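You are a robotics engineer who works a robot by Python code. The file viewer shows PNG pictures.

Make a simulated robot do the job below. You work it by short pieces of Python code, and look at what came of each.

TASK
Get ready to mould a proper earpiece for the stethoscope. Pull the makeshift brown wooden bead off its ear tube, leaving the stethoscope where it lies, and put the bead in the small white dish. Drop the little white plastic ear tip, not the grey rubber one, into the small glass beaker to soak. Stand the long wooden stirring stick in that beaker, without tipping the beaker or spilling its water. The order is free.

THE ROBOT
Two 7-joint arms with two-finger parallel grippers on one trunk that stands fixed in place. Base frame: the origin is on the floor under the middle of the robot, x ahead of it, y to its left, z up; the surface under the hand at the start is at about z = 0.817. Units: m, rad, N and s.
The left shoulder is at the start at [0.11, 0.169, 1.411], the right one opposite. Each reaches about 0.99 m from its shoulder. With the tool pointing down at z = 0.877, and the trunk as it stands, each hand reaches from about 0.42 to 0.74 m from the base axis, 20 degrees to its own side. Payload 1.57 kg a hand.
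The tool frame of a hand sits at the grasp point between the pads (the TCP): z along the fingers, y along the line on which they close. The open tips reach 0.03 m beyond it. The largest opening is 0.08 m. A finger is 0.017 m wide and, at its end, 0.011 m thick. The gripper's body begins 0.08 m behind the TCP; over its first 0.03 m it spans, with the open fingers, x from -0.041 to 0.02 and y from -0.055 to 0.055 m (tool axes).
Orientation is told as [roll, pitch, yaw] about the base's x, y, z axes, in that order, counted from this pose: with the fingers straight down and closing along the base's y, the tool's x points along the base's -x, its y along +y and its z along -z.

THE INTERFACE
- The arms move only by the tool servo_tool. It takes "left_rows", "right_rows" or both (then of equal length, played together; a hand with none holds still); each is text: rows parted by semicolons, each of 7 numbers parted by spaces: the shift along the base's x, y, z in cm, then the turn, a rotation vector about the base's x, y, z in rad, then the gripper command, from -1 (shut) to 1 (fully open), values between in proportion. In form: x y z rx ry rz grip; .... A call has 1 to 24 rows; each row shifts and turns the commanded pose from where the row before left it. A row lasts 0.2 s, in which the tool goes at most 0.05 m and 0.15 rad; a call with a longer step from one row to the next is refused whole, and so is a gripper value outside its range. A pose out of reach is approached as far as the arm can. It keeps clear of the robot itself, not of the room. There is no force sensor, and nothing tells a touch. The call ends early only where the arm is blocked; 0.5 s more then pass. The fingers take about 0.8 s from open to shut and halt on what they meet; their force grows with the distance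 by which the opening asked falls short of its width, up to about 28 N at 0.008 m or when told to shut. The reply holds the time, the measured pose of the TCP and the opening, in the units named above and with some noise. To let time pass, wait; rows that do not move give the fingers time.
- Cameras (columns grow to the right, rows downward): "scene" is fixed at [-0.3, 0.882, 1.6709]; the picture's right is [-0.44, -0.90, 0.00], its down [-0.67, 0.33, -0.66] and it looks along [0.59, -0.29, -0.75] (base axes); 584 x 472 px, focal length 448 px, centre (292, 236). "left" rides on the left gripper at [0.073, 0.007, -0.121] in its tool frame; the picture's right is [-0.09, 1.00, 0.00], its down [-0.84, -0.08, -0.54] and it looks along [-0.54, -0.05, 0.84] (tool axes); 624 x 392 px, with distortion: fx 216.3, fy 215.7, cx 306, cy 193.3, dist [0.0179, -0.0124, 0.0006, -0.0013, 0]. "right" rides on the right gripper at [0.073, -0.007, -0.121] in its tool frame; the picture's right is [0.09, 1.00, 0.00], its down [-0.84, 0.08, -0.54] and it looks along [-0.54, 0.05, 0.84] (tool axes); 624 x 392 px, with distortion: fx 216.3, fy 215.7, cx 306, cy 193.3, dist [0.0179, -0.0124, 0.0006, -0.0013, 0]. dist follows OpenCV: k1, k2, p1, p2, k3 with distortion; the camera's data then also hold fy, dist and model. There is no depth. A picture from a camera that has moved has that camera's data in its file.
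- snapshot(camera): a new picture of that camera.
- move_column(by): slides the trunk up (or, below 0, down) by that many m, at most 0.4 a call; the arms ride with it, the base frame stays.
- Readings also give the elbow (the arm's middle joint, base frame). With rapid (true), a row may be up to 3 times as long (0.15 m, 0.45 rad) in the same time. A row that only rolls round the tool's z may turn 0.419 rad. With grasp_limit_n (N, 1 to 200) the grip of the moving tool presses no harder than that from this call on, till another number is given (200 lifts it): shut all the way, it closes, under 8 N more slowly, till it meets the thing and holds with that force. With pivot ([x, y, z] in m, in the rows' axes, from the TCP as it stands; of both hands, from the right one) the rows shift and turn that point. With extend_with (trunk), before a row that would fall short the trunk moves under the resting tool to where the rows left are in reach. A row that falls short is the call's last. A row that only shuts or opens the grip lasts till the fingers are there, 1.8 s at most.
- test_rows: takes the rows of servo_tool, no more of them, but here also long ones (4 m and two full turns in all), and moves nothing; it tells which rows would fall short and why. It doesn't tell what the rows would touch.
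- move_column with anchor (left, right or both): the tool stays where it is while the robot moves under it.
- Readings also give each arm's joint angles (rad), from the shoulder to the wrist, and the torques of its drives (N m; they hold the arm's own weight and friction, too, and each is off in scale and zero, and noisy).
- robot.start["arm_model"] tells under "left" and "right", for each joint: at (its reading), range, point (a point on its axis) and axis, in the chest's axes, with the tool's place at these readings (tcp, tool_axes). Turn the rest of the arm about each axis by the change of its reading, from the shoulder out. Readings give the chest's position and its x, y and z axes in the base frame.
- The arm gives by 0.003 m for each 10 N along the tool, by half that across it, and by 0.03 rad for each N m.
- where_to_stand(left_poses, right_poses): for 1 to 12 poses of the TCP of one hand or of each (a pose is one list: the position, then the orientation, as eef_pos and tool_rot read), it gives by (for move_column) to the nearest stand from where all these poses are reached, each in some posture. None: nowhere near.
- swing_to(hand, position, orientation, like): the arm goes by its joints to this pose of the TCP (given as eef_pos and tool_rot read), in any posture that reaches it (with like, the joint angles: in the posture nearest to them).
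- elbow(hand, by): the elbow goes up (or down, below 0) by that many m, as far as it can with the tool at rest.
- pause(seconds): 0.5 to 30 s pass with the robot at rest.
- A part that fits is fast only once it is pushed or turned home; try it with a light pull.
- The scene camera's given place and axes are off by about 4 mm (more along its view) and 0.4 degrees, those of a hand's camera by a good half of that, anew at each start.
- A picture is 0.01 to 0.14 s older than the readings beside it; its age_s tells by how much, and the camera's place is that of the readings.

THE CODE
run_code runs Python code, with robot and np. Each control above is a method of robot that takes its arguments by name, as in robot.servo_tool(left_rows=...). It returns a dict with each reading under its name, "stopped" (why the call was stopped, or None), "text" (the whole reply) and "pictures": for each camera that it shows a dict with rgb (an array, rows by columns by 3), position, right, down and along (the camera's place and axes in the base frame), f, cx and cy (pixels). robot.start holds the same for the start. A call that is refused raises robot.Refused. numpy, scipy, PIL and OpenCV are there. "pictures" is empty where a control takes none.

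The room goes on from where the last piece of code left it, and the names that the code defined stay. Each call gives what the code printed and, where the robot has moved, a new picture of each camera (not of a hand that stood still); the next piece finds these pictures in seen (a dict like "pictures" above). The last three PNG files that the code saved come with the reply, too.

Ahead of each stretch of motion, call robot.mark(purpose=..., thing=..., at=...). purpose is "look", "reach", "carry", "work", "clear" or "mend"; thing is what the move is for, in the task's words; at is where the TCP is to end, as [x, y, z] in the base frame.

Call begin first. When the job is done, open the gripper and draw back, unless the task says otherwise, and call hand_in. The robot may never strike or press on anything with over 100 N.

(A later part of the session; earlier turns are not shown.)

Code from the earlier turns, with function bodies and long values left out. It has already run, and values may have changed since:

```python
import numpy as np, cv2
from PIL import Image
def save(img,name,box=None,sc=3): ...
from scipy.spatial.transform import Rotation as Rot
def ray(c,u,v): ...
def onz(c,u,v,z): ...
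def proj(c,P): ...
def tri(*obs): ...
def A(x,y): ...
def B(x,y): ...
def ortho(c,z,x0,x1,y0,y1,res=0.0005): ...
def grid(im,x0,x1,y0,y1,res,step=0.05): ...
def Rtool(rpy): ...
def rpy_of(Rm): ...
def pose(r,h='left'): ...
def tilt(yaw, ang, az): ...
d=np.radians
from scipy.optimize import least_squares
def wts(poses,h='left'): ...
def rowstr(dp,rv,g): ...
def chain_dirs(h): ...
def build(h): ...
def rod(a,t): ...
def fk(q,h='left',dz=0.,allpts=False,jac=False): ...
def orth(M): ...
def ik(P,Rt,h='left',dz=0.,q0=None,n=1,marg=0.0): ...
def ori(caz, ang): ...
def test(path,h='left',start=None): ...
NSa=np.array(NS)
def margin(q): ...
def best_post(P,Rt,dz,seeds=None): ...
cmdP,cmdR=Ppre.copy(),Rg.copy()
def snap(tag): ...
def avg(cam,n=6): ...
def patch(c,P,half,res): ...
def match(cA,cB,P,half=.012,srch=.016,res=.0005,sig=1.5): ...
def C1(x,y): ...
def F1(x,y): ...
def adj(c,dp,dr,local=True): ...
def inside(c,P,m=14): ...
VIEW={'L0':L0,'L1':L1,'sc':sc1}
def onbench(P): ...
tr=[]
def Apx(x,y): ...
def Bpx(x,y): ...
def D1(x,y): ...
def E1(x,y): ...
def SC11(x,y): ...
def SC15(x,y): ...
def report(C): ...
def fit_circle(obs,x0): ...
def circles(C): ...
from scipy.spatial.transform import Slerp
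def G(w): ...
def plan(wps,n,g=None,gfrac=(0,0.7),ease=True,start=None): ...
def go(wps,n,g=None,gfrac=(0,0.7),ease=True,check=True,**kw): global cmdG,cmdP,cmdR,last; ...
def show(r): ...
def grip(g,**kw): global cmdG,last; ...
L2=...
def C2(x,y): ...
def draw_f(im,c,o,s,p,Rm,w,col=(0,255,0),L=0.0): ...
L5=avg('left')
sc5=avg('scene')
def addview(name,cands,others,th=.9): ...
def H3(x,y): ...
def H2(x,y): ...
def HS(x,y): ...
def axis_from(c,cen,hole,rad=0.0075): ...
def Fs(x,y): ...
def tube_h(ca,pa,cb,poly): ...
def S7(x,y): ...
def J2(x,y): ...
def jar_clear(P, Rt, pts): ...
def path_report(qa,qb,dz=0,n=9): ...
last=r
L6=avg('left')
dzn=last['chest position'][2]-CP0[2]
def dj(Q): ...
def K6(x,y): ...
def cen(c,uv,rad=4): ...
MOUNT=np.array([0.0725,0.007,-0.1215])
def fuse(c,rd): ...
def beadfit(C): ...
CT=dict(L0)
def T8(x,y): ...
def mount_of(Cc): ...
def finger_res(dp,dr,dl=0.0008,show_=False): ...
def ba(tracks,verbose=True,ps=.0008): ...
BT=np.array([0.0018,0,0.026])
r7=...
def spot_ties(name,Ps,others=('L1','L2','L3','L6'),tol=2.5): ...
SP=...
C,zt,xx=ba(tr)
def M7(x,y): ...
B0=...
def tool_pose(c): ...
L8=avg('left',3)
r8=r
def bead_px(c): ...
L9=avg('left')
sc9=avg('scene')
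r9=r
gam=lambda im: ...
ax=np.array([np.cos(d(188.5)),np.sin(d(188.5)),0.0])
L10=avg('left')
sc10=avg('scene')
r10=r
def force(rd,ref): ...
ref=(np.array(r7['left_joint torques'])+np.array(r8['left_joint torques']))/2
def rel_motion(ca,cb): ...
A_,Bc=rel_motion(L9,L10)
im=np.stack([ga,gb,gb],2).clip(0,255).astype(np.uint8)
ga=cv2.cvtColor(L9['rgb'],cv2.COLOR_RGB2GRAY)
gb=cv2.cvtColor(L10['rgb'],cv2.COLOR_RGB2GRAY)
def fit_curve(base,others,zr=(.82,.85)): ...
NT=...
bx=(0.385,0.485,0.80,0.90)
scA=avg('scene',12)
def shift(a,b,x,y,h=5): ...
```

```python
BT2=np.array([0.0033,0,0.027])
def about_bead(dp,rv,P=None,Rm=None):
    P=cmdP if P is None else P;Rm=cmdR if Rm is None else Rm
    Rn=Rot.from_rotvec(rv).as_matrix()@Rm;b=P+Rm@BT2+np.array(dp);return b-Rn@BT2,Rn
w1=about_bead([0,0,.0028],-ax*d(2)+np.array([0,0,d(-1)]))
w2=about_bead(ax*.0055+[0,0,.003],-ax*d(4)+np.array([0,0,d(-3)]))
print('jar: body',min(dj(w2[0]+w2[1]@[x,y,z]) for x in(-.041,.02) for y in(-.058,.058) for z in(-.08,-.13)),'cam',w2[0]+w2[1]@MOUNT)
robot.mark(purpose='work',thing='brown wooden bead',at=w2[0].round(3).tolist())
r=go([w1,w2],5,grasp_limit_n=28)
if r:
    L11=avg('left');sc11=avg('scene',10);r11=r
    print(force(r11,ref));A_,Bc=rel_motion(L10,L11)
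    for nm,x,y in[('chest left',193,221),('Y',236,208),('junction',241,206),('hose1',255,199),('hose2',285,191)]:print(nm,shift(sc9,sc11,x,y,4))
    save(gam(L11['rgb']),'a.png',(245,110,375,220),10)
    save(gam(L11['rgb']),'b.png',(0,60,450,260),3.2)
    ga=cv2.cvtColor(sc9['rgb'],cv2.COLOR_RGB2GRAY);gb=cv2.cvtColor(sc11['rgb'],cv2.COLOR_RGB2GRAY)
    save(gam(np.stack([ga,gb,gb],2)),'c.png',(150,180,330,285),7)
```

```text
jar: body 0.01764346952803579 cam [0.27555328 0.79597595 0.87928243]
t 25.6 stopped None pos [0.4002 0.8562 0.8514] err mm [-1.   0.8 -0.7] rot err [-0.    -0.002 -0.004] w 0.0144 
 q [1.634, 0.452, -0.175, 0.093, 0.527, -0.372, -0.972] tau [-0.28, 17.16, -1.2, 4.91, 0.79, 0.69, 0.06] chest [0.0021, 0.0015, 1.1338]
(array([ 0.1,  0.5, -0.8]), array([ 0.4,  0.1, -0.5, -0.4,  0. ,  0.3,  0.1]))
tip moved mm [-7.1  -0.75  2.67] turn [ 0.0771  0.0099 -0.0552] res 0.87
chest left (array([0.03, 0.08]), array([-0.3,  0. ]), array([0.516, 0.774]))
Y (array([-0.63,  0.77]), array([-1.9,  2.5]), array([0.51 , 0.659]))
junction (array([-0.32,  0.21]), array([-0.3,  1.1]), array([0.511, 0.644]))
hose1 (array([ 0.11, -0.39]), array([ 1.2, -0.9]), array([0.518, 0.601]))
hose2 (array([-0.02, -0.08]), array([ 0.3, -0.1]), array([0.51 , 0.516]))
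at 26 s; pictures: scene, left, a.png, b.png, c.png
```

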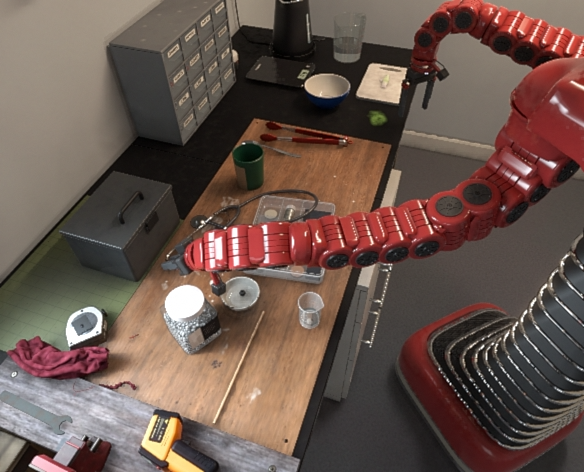

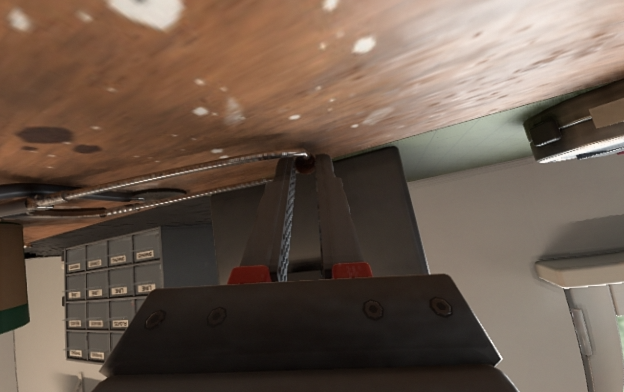

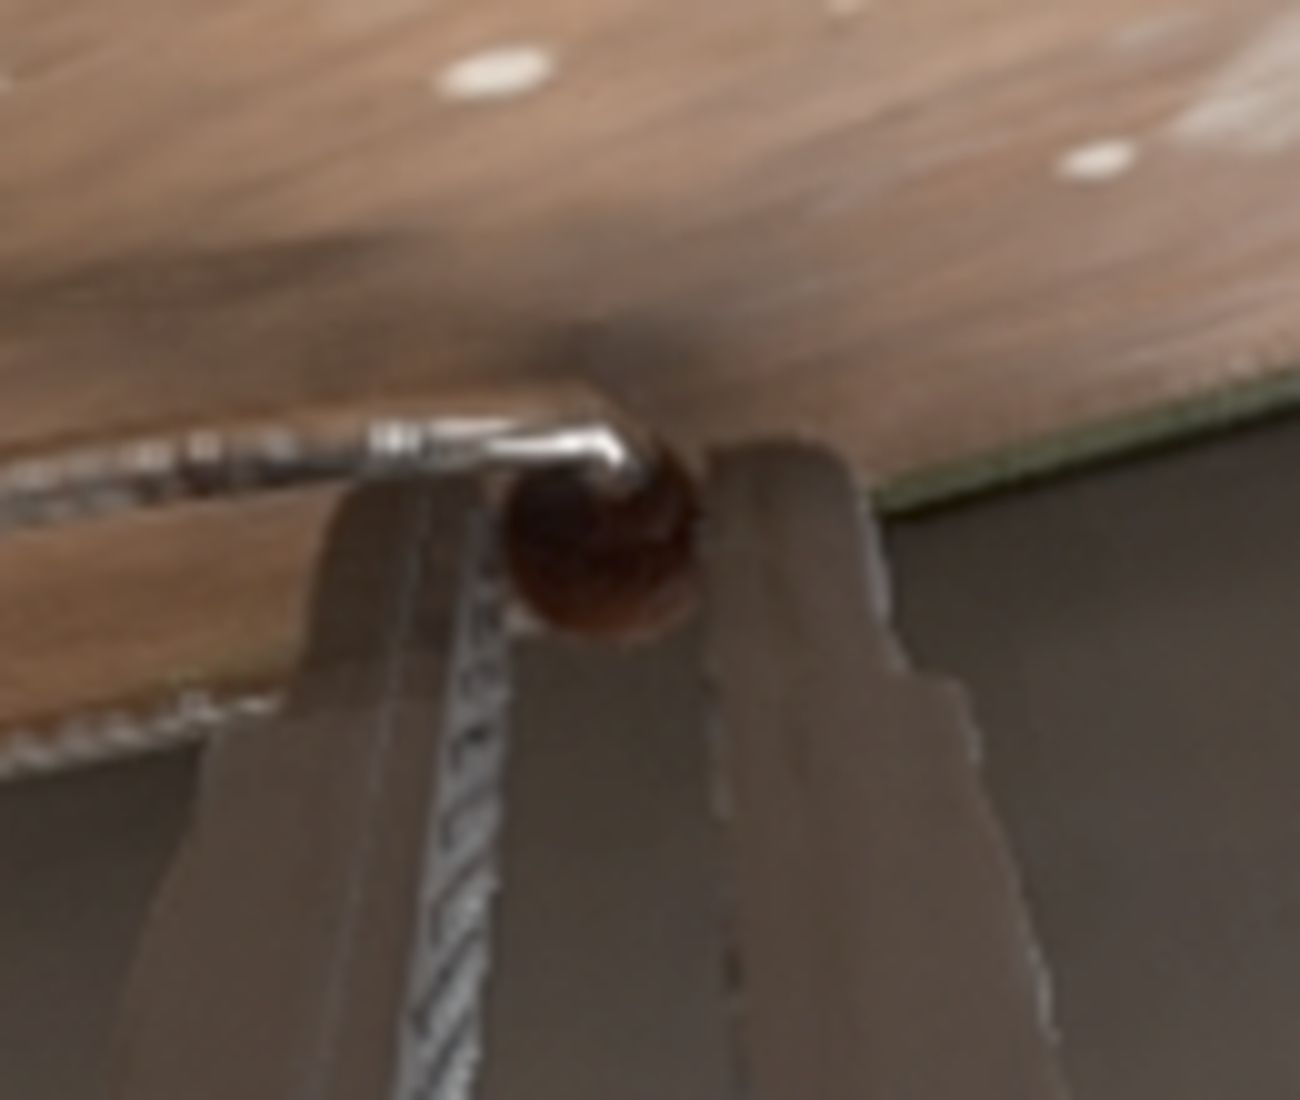

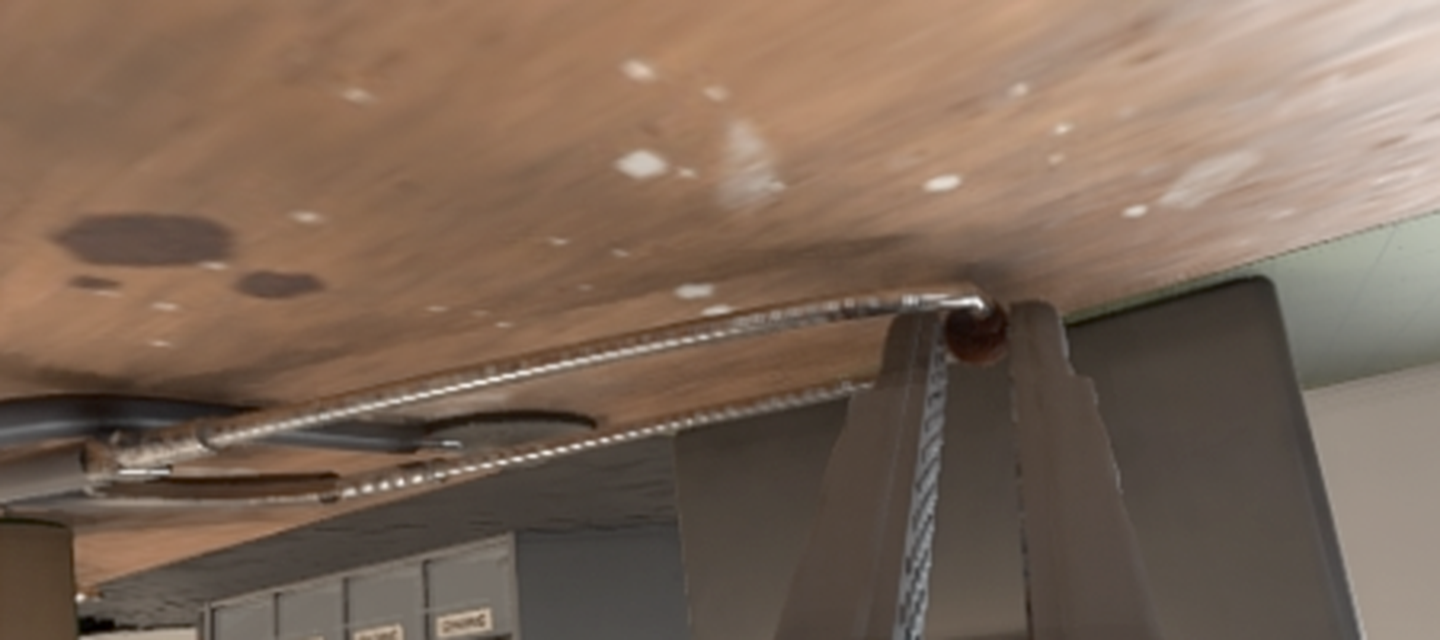

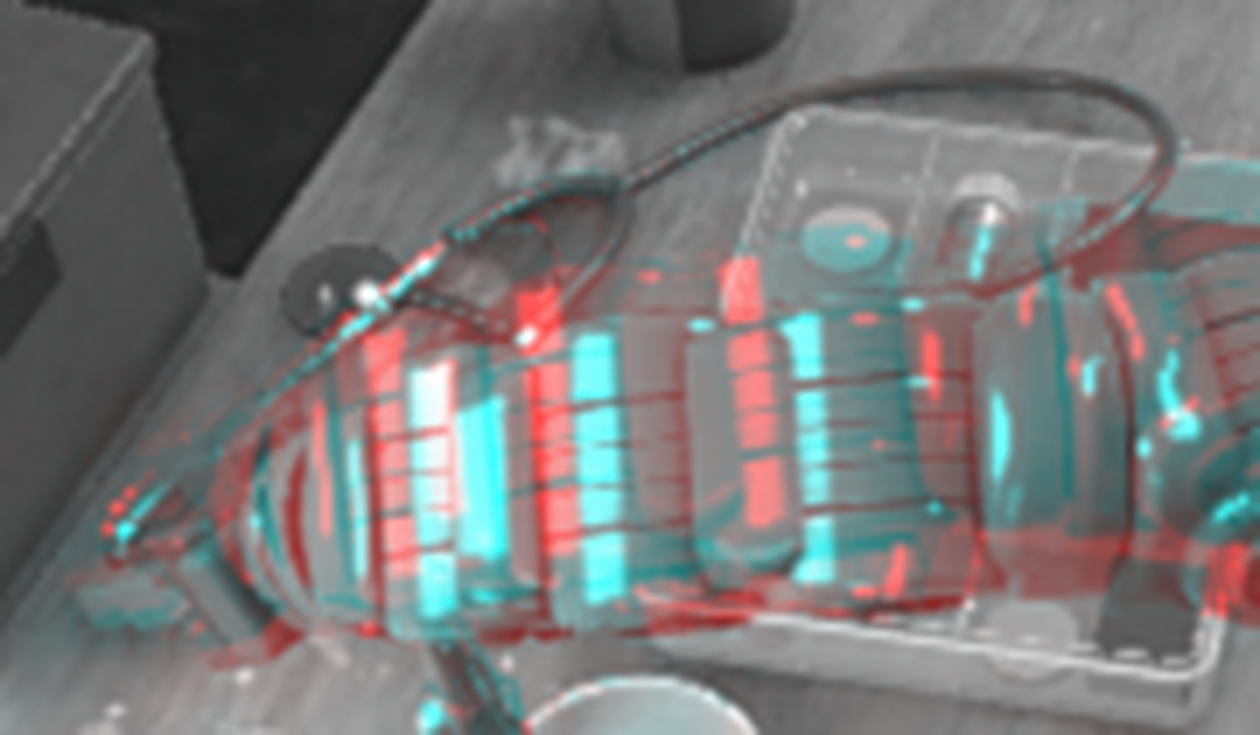

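```python
def dense(poly,step=.4):
    poly=np.array(poly,float);o=[]
    for a,b in zip(poly[:-1],poly[1:]):
        n=max(2,int(np.linalg.norm(b-a)/step));o+=list(np.linspace(a,b,n,endpoint=False))
    return np.array(o)
NEAR=[(-15.3,-3.3,-0.5),(-23.5,-9.5,0),(-24.5,-19,0.3),(-24,-27,0.7),(-21,-39,1.2),(-16,-51,2)]
FAR=[(3.5,.5,0),(13.7,2,0.3),(19.9,-1.3,.7),(26.2,-6,.9),(31.7,-15.8,1.9),(38.6,-28.4,2.3)]
ND,FD=dense(NEAR),dense(FAR)
def oriS(al,th,rho):
    al,th,rho=d(al),d(th),d(rho)
    y=np.array([np.cos(al)*np.cos(rho),np.sin(al)*np.cos(rho),-np.sin(rho)]);f=np.array([np.cos(al-np.pi/2),np.sin(al-np.pi/2),0])
    zd=np.array([-np.cos(al)*np.sin(rho),-np.sin(al)*np.sin(rho),-np.cos(rho)]);z=np.cos(th)*zd+np.sin(th)*f
    return np.stack([np.cross(y,z),y,z],1)
def evalS(Rt,xb,zb):
    # xb,zb: bead centre in tool coordinates (mm)
    def sec(Pt):
        Q=Pt@Rt+[xb,0,zb];dx=Q[:,0]-np.clip(Q[:,0],-8.5,8.5);dz=np.clip(Q[:,2]-30,0,None);return Q,dx,dz,np.hypot(dx,dz)
    Q,dx,dz,s=sec(np.zeros((1,3)));sA=s[0]
    if sA>7:return None
    yA=-np.sqrt(64-sA**2);nA=Rt@np.array([dx[0],-yA,dz[0]])/8
    Q,dx,dz,s=sec(FD);k=(Q[:,1]<yA+1)&(Q[:,1]>yA-17);cA=s[k].min()-2.3
    Q,dx,dz,s=sec(ND);k=s<2.3
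    if not k.any():return None
    yy=np.where(k,Q[:,1]+np.sqrt(np.clip(2.3**2-s*s,0,None)),-99);i=yy.argmax()
    nB=Rt@np.array([dx[i],Q[i,1]-yy[i],dz[i]])/2.3;pB=ND[i]-2.3*nB
    u=-np.r_[nA[:2],0];u/=np.linalg.norm(u)
    lever=pB[0]*u[1]-pB[1]*u[0]
    line=-pB/np.linalg.norm(pB)
    devB=np.degrees(np.arccos(nB@u));devL=np.degrees(np.arccos(nB@line))
    low=(Rt@np.array([8.5-xb,yy[i]+3+9,30-zb]))[2]+8.2
    return dict(sA=sA,cA=cA,azA=np.degrees(np.arctan2(u[1],u[0])),elA=np.degrees(np.arcsin(-nA[2])),lever=lever,devB=devB,devL=devL,low=low,yA=yA,yB=yy[i],pB=pB,nBz=nB[2])
res=[]
for al_ in range(174,214,3):
  for th in (28,34,40):
    for rho in (4,8,12,16):
        Rt=oriS(al_,th,rho)
        for xb in np.arange(-4,14,1.):
            for zb in np.arange(27,36,.75):
                e0=evalS(Rt,xb,zb)
                if e0 is None or e0['cA']<.7 or e0['sA']>5 or e0['low']<1.2:continue
                es=[evalS(Rt,xb+a,zb+b) for a,b in((1,0),(-1,0),(0,1),(0,-1))]
                if any(e is None for e in es):continue
                res.append((max(abs(e['lever']) for e in es),max(e['devL'] for e in es),max(e['elA'] for e in es),al_,th,rho,xb,zb,e0))
print(len(res))
for th in(28,34,40):
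  for lim in (25,30,35,42):
    rr=sorted([r_ for r_ in res if r_[1]<lim and r_[4]==th],key=lambda t:t[0])[:2]
    for r_ in rr:print(lim,np.round(r_[:8],1).tolist(),{k:np.round(v,1).tolist() for k,v in r_[8].items()})
```

```text
3195
30 [5.2, 28.6, 34.5, 201.0, 28.0, 8.0, 10.0, 32.2] {'sA': 2.7, 'cA': 1.6, 'azA': 23.2, 'elA': 27.6, 'lever': -0.5, 'devB': 29.6, 'devL': 28.4, 'low': 5.3, 'yA': -7.5, 'yB': 27.6, 'pB': [-25.9, -10.5, 0.3], 'nBz': -0.1}
30 [5.6, 28.6, 39.9, 201.0, 28.0, 8.0, 10.0, 33.0] {'sA': 3.4, 'cA': 2.1, 'azA': 20.3, 'elA': 32.8, 'lever': 0.9, 'devB': 26.8, 'devL': 28.4, 'low': 6.0, 'yA': -7.3, 'yB': 27.6, 'pB': [-25.9, -10.5, 0.3], 'nBz': -0.1}
35 [5.2, 28.6, 34.5, 201.0, 28.0, 8.0, 10.0, 32.2] {'sA': 2.7, 'cA': 1.6, 'azA': 23.2, 'elA': 27.6, 'lever': -0.5, 'devB': 29.6, 'devL': 28.4, 'low': 5.3, 'yA': -7.5, 'yB': 27.6, 'pB': [-25.9, -10.5, 0.3], 'nBz': -0.1}
35 [5.3, 31.9, 38.5, 201.0, 28.0, 12.0, 10.0, 32.2] {'sA': 2.7, 'cA': 2.1, 'azA': 23.3, 'elA': 31.6, 'lever': 0.5, 'devB': 30.9, 'devL': 31.7, 'low': 2.6, 'yA': -7.5, 'yB': 27.8, 'pB': [-26.0, -11.7, 0.2], 'nBz': -0.1}
42 [4.3, 40.5, 12.9, 207.0, 28.0, 8.0, 9.0, 28.5] {'sA': 0.5, 'cA': 0.8, 'azA': 30.2, 'elA': 9.7, 'lever': 0.3, 'devB': 40.3, 'devL': 40.5, 'low': 1.2, 'yA': -8.0, 'yB': 30.3, 'pB': [-26.4, -15.8, 0.7], 'nBz': -0.2}
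42 [4.3, 40.5, 12.9, 207.0, 28.0, 8.0, 9.0, 29.2] {'sA': 0.5, 'cA': 0.8, 'azA': 30.2, 'elA': 9.7, 'lever': 0.3, 'devB': 40.3, 'devL': 40.5, 'low': 1.9, 'yA': -8.0, 'yB': 30.3, 'pB': [-26.4, -15.8, 0.7], 'nBz': -0.2}
30 [9.5, 29.2, 33.6, 195.0, 34.0, 12.0, 9.0, 32.2] {'sA': 2.3, 'cA': 1.2, 'azA': 8.2, 'elA': 27.5, 'lever': 6.7, 'devB': 15.4, 'devL': 29.0, 'low': 2.2, 'yA': -7.7, 'yB': 27.1, 'pB': [-25.9, -10.5, 0.2], 'nBz': -0.1}
30 [11.3, 29.2, 38.3, 195.0, 34.0, 12.0, 9.0, 33.0] {'sA': 3.0, 'cA': 1.8, 'azA': 4.3, 'elA': 32.0, 'lever': 8.5, 'devB': 11.6, 'devL': 29.0, 'low': 2.8, 'yA': -7.4, 'yB': 27.1, 'pB': [-25.9, -10.5, 0.2], 'nBz': -0.1}
35 [4.9, 33.1, 29.3, 201.0, 34.0, 8.0, 10.0, 31.5] {'sA': 2.1, 'cA': 1.3, 'azA': 24.2, 'elA': 23.1, 'lever': -0.4, 'devB': 34.2, 'devL': 33.1, 'low': 4.7, 'yA': -7.7, 'yB': 27.9, 'pB': [-25.9, -11.2, 0.5], 'nBz': -0.2}
35 [5.2, 30.5, 33.3, 198.0, 34.0, 12.0, 10.0, 31.5] {'sA': 2.1, 'cA': 1.5, 'azA': 21.3, 'elA': 27.1, 'lever': 0.7, 'devB': 29.1, 'devL': 30.5, 'low': 2.1, 'yA': -7.7, 'yB': 27.4, 'pB': [-25.9, -10.9, 0.3], 'nBz': -0.1}
42 [4.5, 41.3, 13.9, 213.0, 34.0, 8.0, 9.0, 29.2] {'sA': 0.5, 'cA': 1.5, 'azA': 36.0, 'elA': 10.0, 'lever': 1.4, 'devB': 36.1, 'devL': 37.8, 'low': 1.6, 'yA': -8.0, 'yB': 33.3, 'pB': [-26.6, -21.1, 0.9], 'nBz': -0.2}
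42 [4.5, 41.3, 16.0, 213.0, 34.0, 8.0, 9.0, 30.0] {'sA': 0.5, 'cA': 1.5, 'azA': 36.0, 'elA': 10.0, 'lever': 1.4, 'devB': 36.1, 'devL': 37.8, 'low': 2.2, 'yA': -8.0, 'yB': 33.3, 'pB': [-26.6, -21.1, 0.9], 'nBz': -0.2}
30 [21.6, 26.0, 30.7, 174.0, 40.0, 4.0, -2.0, 33.8] {'sA': 3.8, 'cA': 1.1, 'azA': -25.4, 'elA': 24.8, 'lever': 19.4, 'devB': 19.8, 'devL': 26.0, 'low': 1.8, 'yA': -7.1, 'yB': 24.6, 'pB': [-25.8, -9.3, -0.2], 'nBz': 0.1}
30 [21.6, 26.0, 30.7, 174.0, 40.0, 4.0, -1.0, 33.8] {'sA': 3.8, 'cA': 1.1, 'azA': -25.4, 'elA': 24.8, 'lever': 19.4, 'devB': 19.8, 'devL': 26.0, 'low': 2.4, 'yA': -7.1, 'yB': 24.6, 'pB': [-25.8, -9.3, -0.2], 'nBz': 0.1}
35 [5.0, 34.1, 42.8, 198.0, 40.0, 12.0, 11.0, 32.2] {'sA': 3.4, 'cA': 2.6, 'azA': 22.2, 'elA': 36.6, 'lever': -0.1, 'devB': 30.8, 'devL': 30.4, 'low': 3.3, 'yA': -7.3, 'yB': 27.1, 'pB': [-25.9, -10.5, 0.4], 'nBz': -0.2}
35 [6.7, 34.1, 38.1, 198.0, 40.0, 12.0, 11.0, 31.5] {'sA': 2.9, 'cA': 2.3, 'azA': 26.1, 'elA': 32.0, 'lever': -2.0, 'devB': 34.5, 'devL': 30.4, 'low': 2.8, 'yA': -7.4, 'yB': 27.1, 'pB': [-25.9, -10.5, 0.4], 'nBz': -0.2}
42 [4.5, 41.1, 25.1, 204.0, 40.0, 4.0, 10.0, 31.5] {'sA': 2.1, 'cA': 1.0, 'azA': 25.4, 'elA': 19.3, 'lever': -0.2, 'devB': 39.2, 'devL': 37.8, 'low': 7.5, 'yA': -7.7, 'yB': 28.5, 'pB': [-25.9, -12.1, 0.9], 'nBz': -0.4}
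42 [4.8, 39.3, 24.7, 198.0, 40.0, 8.0, 10.0, 30.8] {'sA': 1.7, 'cA': 0.8, 'azA': 23.1, 'elA': 19.1, 'lever': -0.8, 'devB': 29.6, 'devL': 27.7, 'low': 4.2, 'yA': -7.8, 'yB': 27.4, 'pB': [-25.8, -10.1, 0.5], 'nBz': -0.2}
at 26 s; pictures: none, as the robot has not moved
```

```python
pt,Rt=tool_pose(Bc);print('bead now',(pt+Rt@BT2).round(4),(cmdP+cmdR@BT2).round(4))
B1=np.array([0.4175,0.8672,0.830]);HR=2.7
def Spose(al_,th,rho,xb,zb,Bc_,w,gapA=2.5):
    e=evalS(oriS(al_,th,rho),xb,zb);Rt=oriS(al_+HR,th,rho)
    yb=-(w/2+0.001)+(gapA-e['yA'])/1000   # bead centre in tool y
    return Bc_-Rt@np.array([xb/1000,yb,zb/1000]),Rt,e
for th in (30,33,36):
    P,Rt,e=Spose(199,th,11,9.7,32,B1,0.040)
    e_,q=ik(P+0.02*np.array([np.cos(1.15),np.sin(1.15),0]),Rt,dz=dzn,q0=np.array(last['left_joint angles']),marg=.02)
    e2,q=ik(P,Rt,dz=dzn,q0=np.array(last['left_joint angles']),marg=.02)
    print(th,P.round(4),'cam',(P+Rt@MOUNT).round(3),'short with 2cm extra',round(e_,4),round(e2,4),q.round(2),{k:np.round(v,1).tolist() for k,v in e.items()})
    Rh=Slerp([0,1],Rot.from_matrix([cmdR,Rt]))
    print(test([(cmdP+[0,-.003,.022],cmdR),((cmdP+P)/2+[0,-.006,.025],Rh(.5).as_matrix()),(P+[0,0,.016],Rt),(P,Rt),(P+[.006,.003,0],Rt)],start=(cmdP,cmdR)))
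```

```text
bead now [0.4166 0.8661 0.831 ] [0.4163 0.8655 0.8318]
30 [0.4046 0.8539 0.8599] cam [0.432 0.732 0.926] short with 2cm extra 0.0204 0.0067 [ 1.07  0.55 -0.01 -0.01 -0.32 -0.38  1.01] {'sA': 2.3, 'cA': 1.5, 'azA': 19.3, 'elA': 27.9, 'lever': 1.7, 'devB': 26.4, 'devL': 29.7, 'low': 2.9, 'yA': -7.7, 'yB': 27.5, 'pB': [-26.0, -10.9, 0.2], 'nBz': -0.1}
left hand would fall short: row 3, 4, 5 (row 3: the arm can't take that pose from this posture; short by 0.003 m and 0.07 rad; no clear posture reaches the last pose from here; it does with the tool turned by [0.105, -0.209, -0.122] rad about the base axes; with extend_with the robot looks for a place from which the rows are in reach)
33 [0.4053 0.8524 0.8595] cam [0.435 0.727 0.919] short with 2cm extra 0.0159 0.0022 [ 1.06  0.55 -0.01 -0.01 -0.38 -0.38  1.05] {'sA': 2.3, 'cA': 1.5, 'azA': 18.3, 'elA': 27.9, 'lever': 2.6, 'devB': 24.6, 'devL': 29.6, 'low': 2.9, 'yA': -7.7, 'yB': 27.7, 'pB': [-26.0, -11.3, 0.3], 'nBz': -0.1}
left hand would fall short: row 5 (row 5: the arm can't take that pose from this posture; short by 0.009 m and 0.0 rad; no clear posture reaches the last pose from here; it does with the tool turned by [0.105, -0.192, -0.14] rad about the base axes; with extend_with the robot looks for a place from which the rows are in reach)
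36 [0.4061 0.8508 0.8589] cam [0.438 0.724 0.912] short with 2cm extra 0.0118 0.0 [ 1.05  0.51 -0.02  0.05 -0.43 -0.41  1.05] {'sA': 2.3, 'cA': 1.5, 'azA': 17.3, 'elA': 27.9, 'lever': 3.5, 'devB': 22.2, 'devL': 28.9, 'low': 2.9, 'yA': -7.7, 'yB': 27.9, 'pB': [-26.0, -11.8, 0.3], 'nBz': -0.1}
every row is in reach
at 26 s; pictures: scene
```

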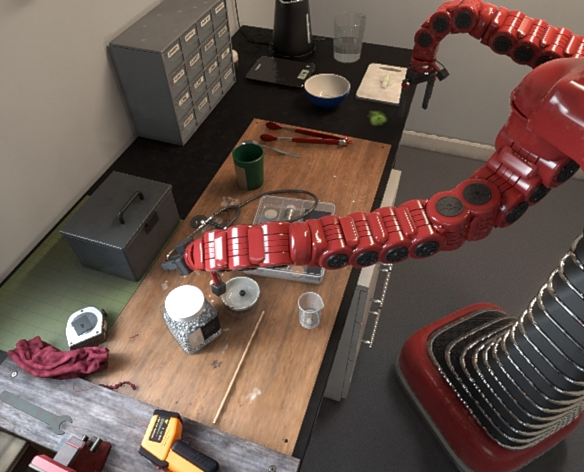

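```python
B1=np.array([0.4168,0.8662,0.830])
PS,RS,e=Spose(197,38,12,10,32,B1,0.040);print({k:np.round(v,1).tolist() for k,v in e.items()})
Rh=Slerp([0,1],Rot.from_matrix([cmdR,RS]))
robot.mark(purpose='mend',thing='brown wooden bead',at=PS.round(3).tolist())
r=grip(G(0.024))
wps=[(cmdP+[0,-.002,.018],Rh(.04).as_matrix()),((cmdP+PS)/2+[0,-.005,.026],Rh(.55).as_matrix()),(PS+[0,0,.014],RS)]
r=go(wps,15,g=G(0.040),gfrac=(.25,.7))
if r:
    L12=avg('left');sc12=avg('scene',10);r12=r
    save(gam(L12['rgb']),'a.png',(235,100,385,210),9)
    save(gam(sc12['rgb']),'b.png',(145,205,245,305),10)
```

```text
{'sA': 2.5, 'cA': 1.6, 'azA': 16.6, 'elA': 30.2, 'lever': 3.1, 'devB': 22.7, 'devL': 28.7, 'low': 2.5, 'yA': -7.6, 'yB': 27.3, 'pB': [-26.0, -10.9, 0.3], 'nBz': -0.1}
t 26.6 stopped None pos [0.3998 0.8559 0.8516] err mm [-1.4  0.5 -0.5] rot err [-0.001  0.001 -0.001] w 0.0243 
 q [1.634, 0.452, -0.175, 0.093, 0.525, -0.374, -0.97] tau [-0.82, 15.88, -0.9, 5.19, 0.71, 0.54, 0.06] chest [0.0021, 0.0014, 1.1338]
t 30.4 stopped None pos [0.4047 0.8486 0.8719] err mm [ 0.1 -0.7 -0.5] rot err [-0.     0.002 -0.   ] w 0.0405 
 q [1.061, 0.454, -0.033, 0.148, -0.421, -0.463, 0.944] tau [-1.13, 17.72, 0.12, 6.89, -0.77, 0.53, 0.05] chest [0.003, 0.0015, 1.135]
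at 30 s; pictures: scene, left, a.png, b.png
```

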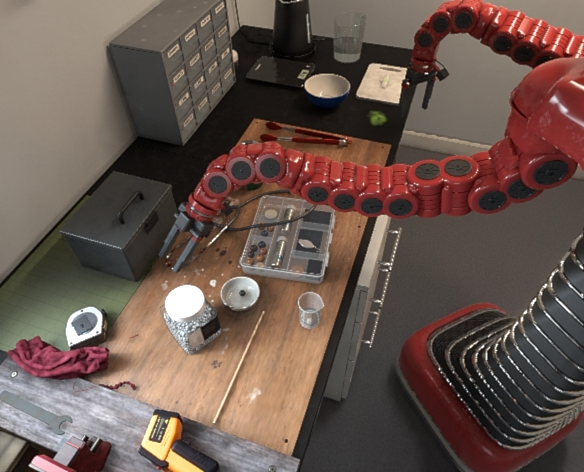

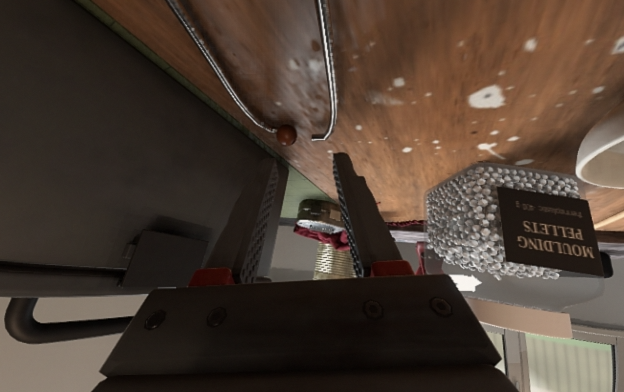

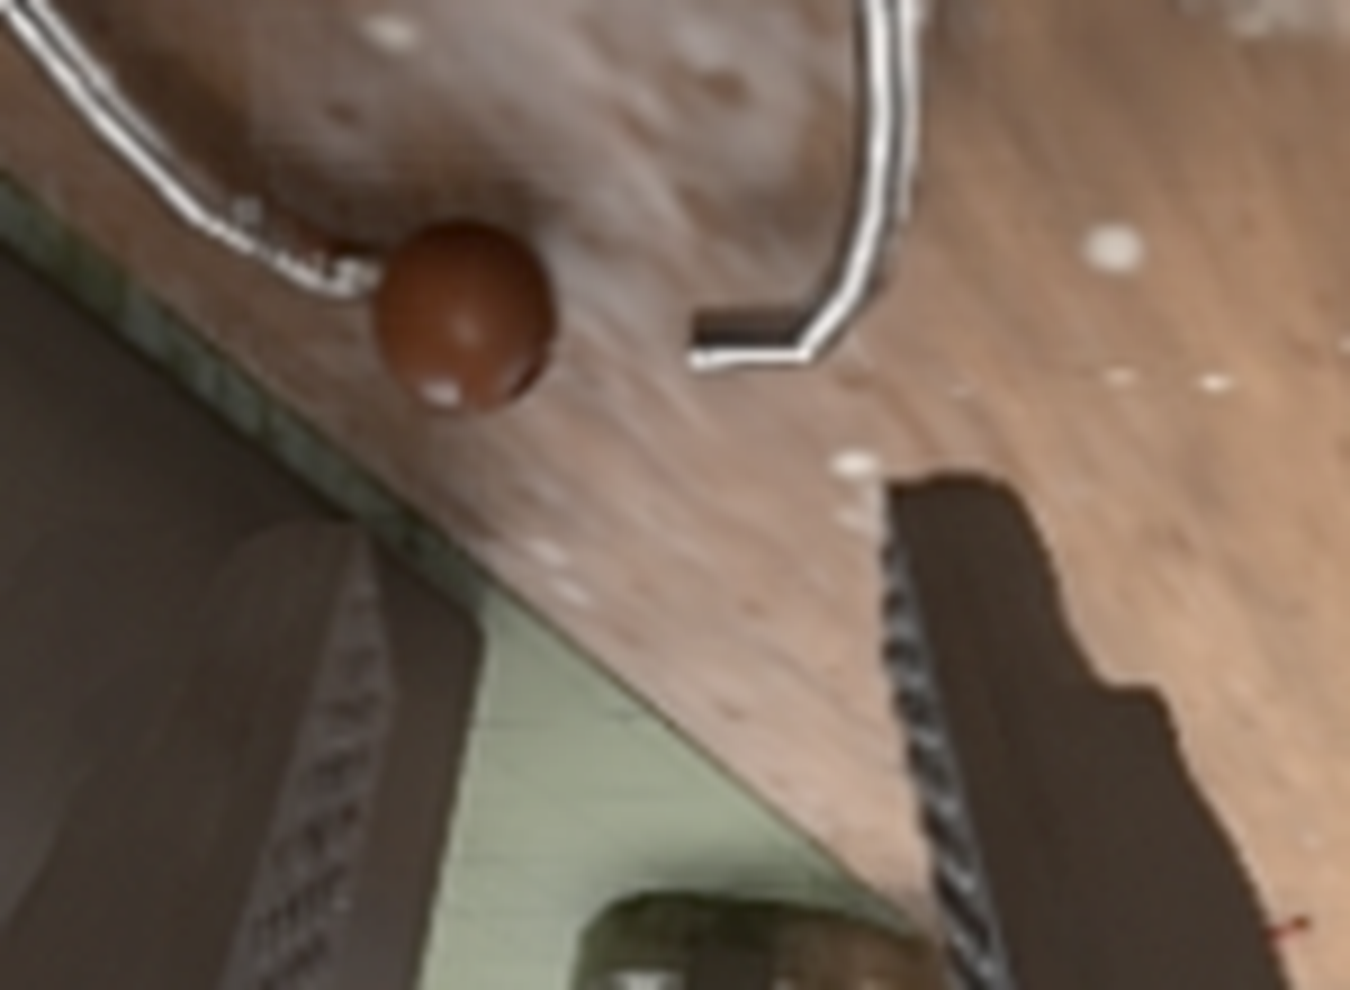

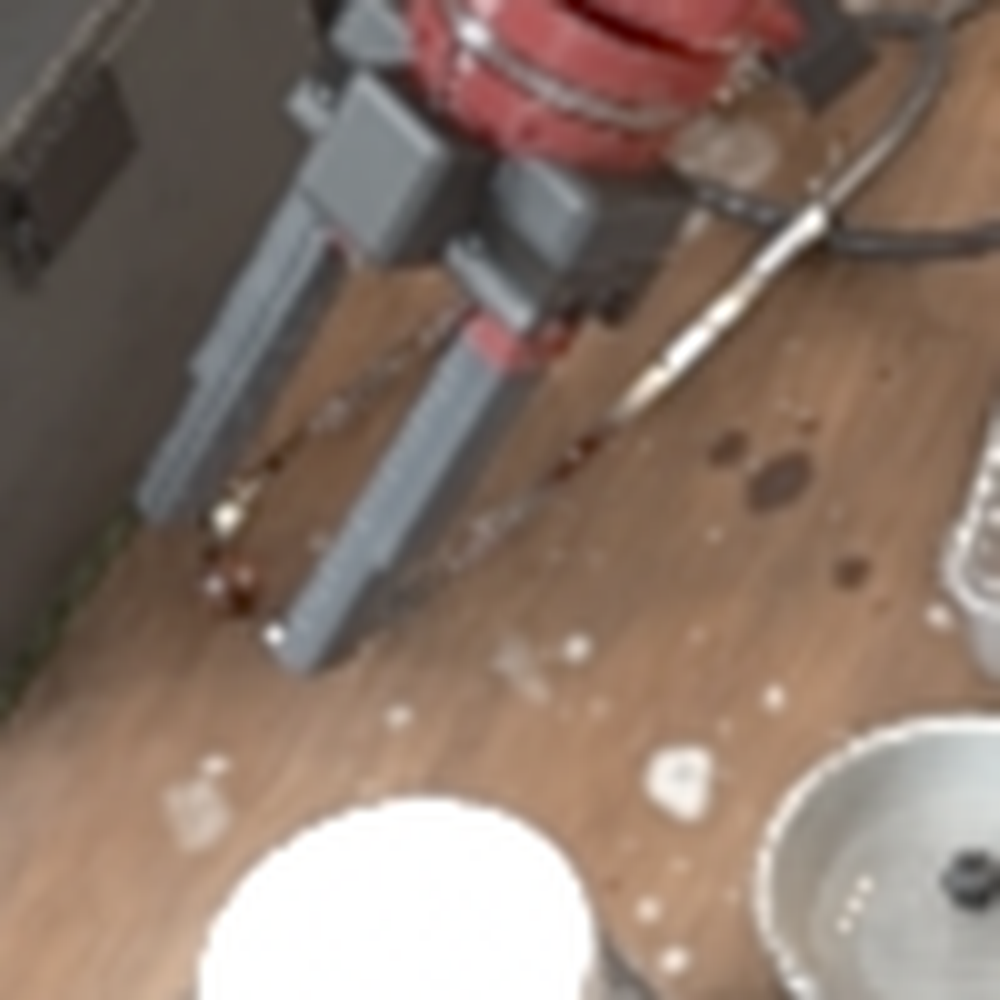

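```python
VIEW['L12']=fuse(L12,r12)
SP2=SP+[onz(C['L2'],*cen(L2,proj(C['L2'],[x,y,zt]),4),zt) for x,y in[(.3235,.797),(.33,.857),(.287,.825)]]
spot_ties('L12',SP2,others=('L1','L2','L3'),tol=3)
C,zt,xx=ba(tr);CTc=adj(CT,xx[6:9],xx[9:12])
def N9(x,y): return (235+x/9-.5,100+y/9-.5)
def SS(x,y): return (145+x/10-.5,205+y/10-.5)
c=C['L12']
print('bead',tri((c,*N9(465,317)),(C['sc'],*SS(232,590))),onz(c,*N9(465,317),zt+.0082))
B1=onz(c,*N9(465,317),zt+.0085);print('dia',np.linalg.norm(B1-c['position'])*185/9/216)
for nm,p_ in[('bare end',(692,335)),('near bend',(805,338)),('near2',(868,270)),('near3',(890,120)),('near4',(890,0)),('far0',(375,275)),('far1',(330,268)),('far2',(215,205)),('far3',(100,100))]:
    print(nm,[((onz(c,*N9(*p_),B1[2]+h)-B1)*1000).round(1).tolist() for h in(-.002,0,.002)])
print('axis',onz(c,*N9(530,375),B1[2])-B1)
bx=(0.375,0.475,0.80,0.90)
Image.fromarray(gam(grid(ortho(c,B1[2],*bx,0.0001),*bx,0.0001,0.01))).save('a.png')
save(gam(np.concatenate([sc5['rgb'][205:285,155:245],sc12['rgb'][205:285,155:245]],1)),'b.png',None,9)
```

```text
[0.432 0.846 0.821] [-2.  -2.7]
[0.373 0.845 0.821] [-1.6 -2.4]
[0.379 0.887 0.821] [4.9 3. ]
[0.418 0.809 0.821] [-4.3 -2. ]
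[0.323 0.797 0.821] [-0.2 -4.4]
[0.326 0.853 0.821] [-1.4 -2. ]
[0.287 0.825 0.821] [ 3.4 -2.8]
9
scene [-0.0052  0.0002 -0.0015 -0.0035 -0.0049  0.0063] mount [ 0.0008 -0.0007  0.0037 -0.0048 -0.0016 -0.0042] z 0.8203 +- 0.0007 med res 0.17
[[-0.0002  0.0002 -0.0007 -0.0002 -0.0002 -0.0005]
 [-0.0003  0.0001  0.0006 -0.0016 -0.0004  0.0002]
 [ 0.0002  0.0001  0.0005  0.0002 -0.0008  0.0006]
 [-0.0008 -0.0003  0.0003  0.0004 -0.0005 -0.0013]
 [-0.0001  0.0001  0.      0.0006  0.0001  0.0003]
 [-0.0005  0.0006  0.0002 -0.0011 -0.0008  0.0004]
 [ 0.0004  0.0001  0.0012 -0.0008  0.0013 -0.0012]
 [ 0.0006  0.0005  0.0004 -0.0005  0.0001  0.0003]]
bead (array([0.4217, 0.8697, 0.8277]), [0.0, 0.0]) [0.42180425 0.86841339 0.82850192]
dia 0.01636895670305771
bare end [[-18.8, -4.0, -2.0], [-18.2, -7.1, 0.0], [-17.6, -10.2, 2.0]]
near bend [[-27.5, -8.4, -2.0], [-26.7, -11.4, 0.0], [-25.9, -14.4, 2.0]]
near2 [[-28.7, -19.8, -2.0], [-27.8, -22.5, 0.0], [-27.0, -25.3, 2.0]]
near3 [[-23.5, -36.8, -2.0], [-22.8, -39.2, 0.0], [-22.1, -41.5, 2.0]]
near4 [[-19.1, -47.4, -2.0], [-18.5, -49.5, 0.0], [-17.9, -51.7, 2.0]]
far0 [[8.1, 0.9, -2.0], [8.1, -2.3, 0.0], [8.1, -5.5, 2.0]]
far1 [[11.8, 1.8, -2.0], [11.8, -1.4, 0.0], [11.7, -4.6, 2.0]]
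far2 [[21.8, -2.5, -2.0], [21.5, -5.6, 0.0], [21.3, -8.7, 2.0]]
far3 [[31.1, -11.8, -2.0], [30.6, -14.7, 0.0], [30.2, -17.6, 2.0]]
axis [-0.00706077  0.00617831  0.        ]
at 30 s; pictures: a.png, b.png
```

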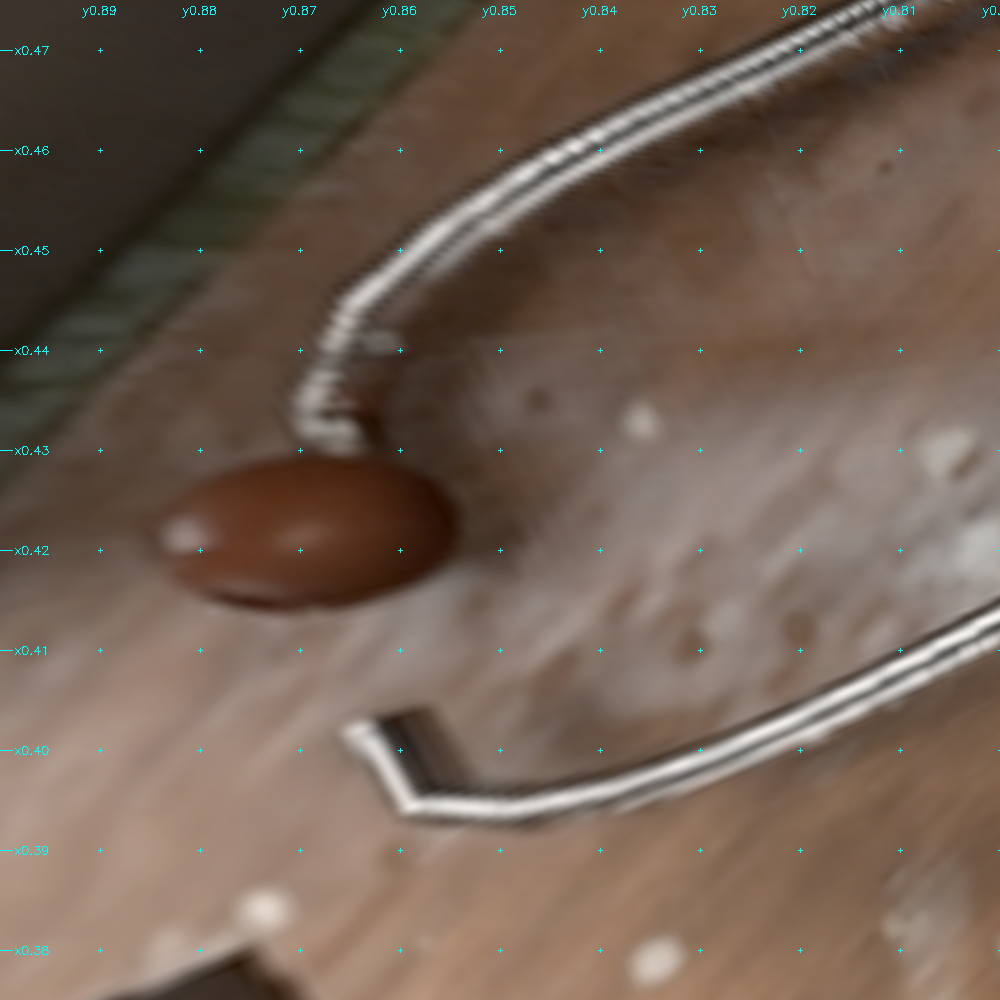

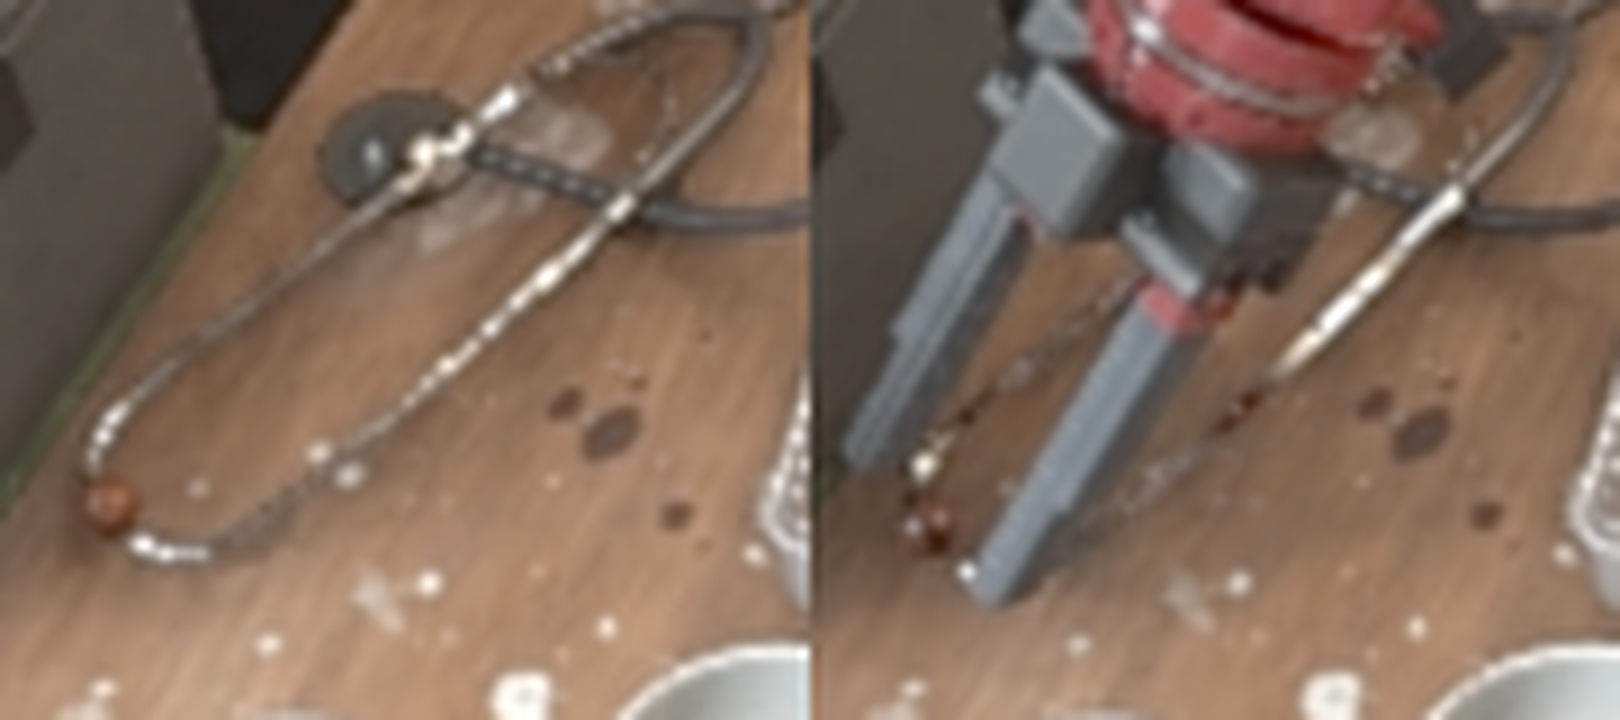

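```python
Lh=avg('left',25);Sh=avg('scene',25)
def sharp(im,box,sc,g=.6):
    a=im[box[1]:box[3],box[0]:box[2]].astype(np.float32)/255
    a=cv2.resize(a,None,fx=sc,fy=sc,interpolation=cv2.INTER_LANCZOS4)
    a=a+0.8*(a-cv2.GaussianBlur(a,(0,0),sc*.8));return (np.clip(a,0,1)**g*255).astype(np.uint8)
Image.fromarray(sharp(Lh['rgb'],(252,110,335,155),18)).save('a.png')
Image.fromarray(np.concatenate([sharp(sc5['rgb'],(158,248,184,276),26),sharp(Sh['rgb'],(158,248,184,276),26)],1)).save('b.png')
# original geometry (turned with the headset) drawn from the near tube
J0=np.array([0.511,0.645,0]);Borig=np.array([0.4283,0.869,0.8292])
def hs(Pm,x):
    P=Borig+np.array(Pm)/1000;return Rot.from_rotvec([0,0,x[0]]).apply(P-J0)+J0+[0,x[1],x[2]]
obs=[(NEAR[0],N9(692,335)),(NEAR[1],N9(805,338)),(FAR[2+1],N9(215,205))]
s=least_squares(lambda x:np.r_[np.concatenate([proj(c,hs(Pm,x))-uv for Pm,uv in obs]),(x[1]-.001)/.002],[.04,0,0],x_scale=[.01,.001,.001]);print(s.x,s.fun.round(1))
im=sharp(Lh['rgb'],(235,90,355,160),11)
for poly in(NEAR,FAR):
    uv=((proj(c,np.array([hs(p_,s.x) for p_ in poly]))+.5-[235,90])*11).astype(np.int32);cv2.polylines(im,[uv],False,(0,255,0),1)
    for u in uv:cv2.circle(im,tuple(map(int,u)),3,(0,255,0),-1)
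u=((proj(c,hs((0,0,0),s.x))+.5-[235,90])*11).astype(int);cv2.circle(im,tuple(map(int,u)),112,(0,255,255),1);print(hs((0,0,0),s.x))
Image.fromarray(im).save('c.png')
```

```text
[ 0.04773088  0.0028247  -0.00138694] [ 0.6  0.5  0.5 -0.7 -1.1 -0.   0.9]
[0.41770653 0.86762375 0.82781306]
at 30 s; pictures: a.png, b.png, c.png
```

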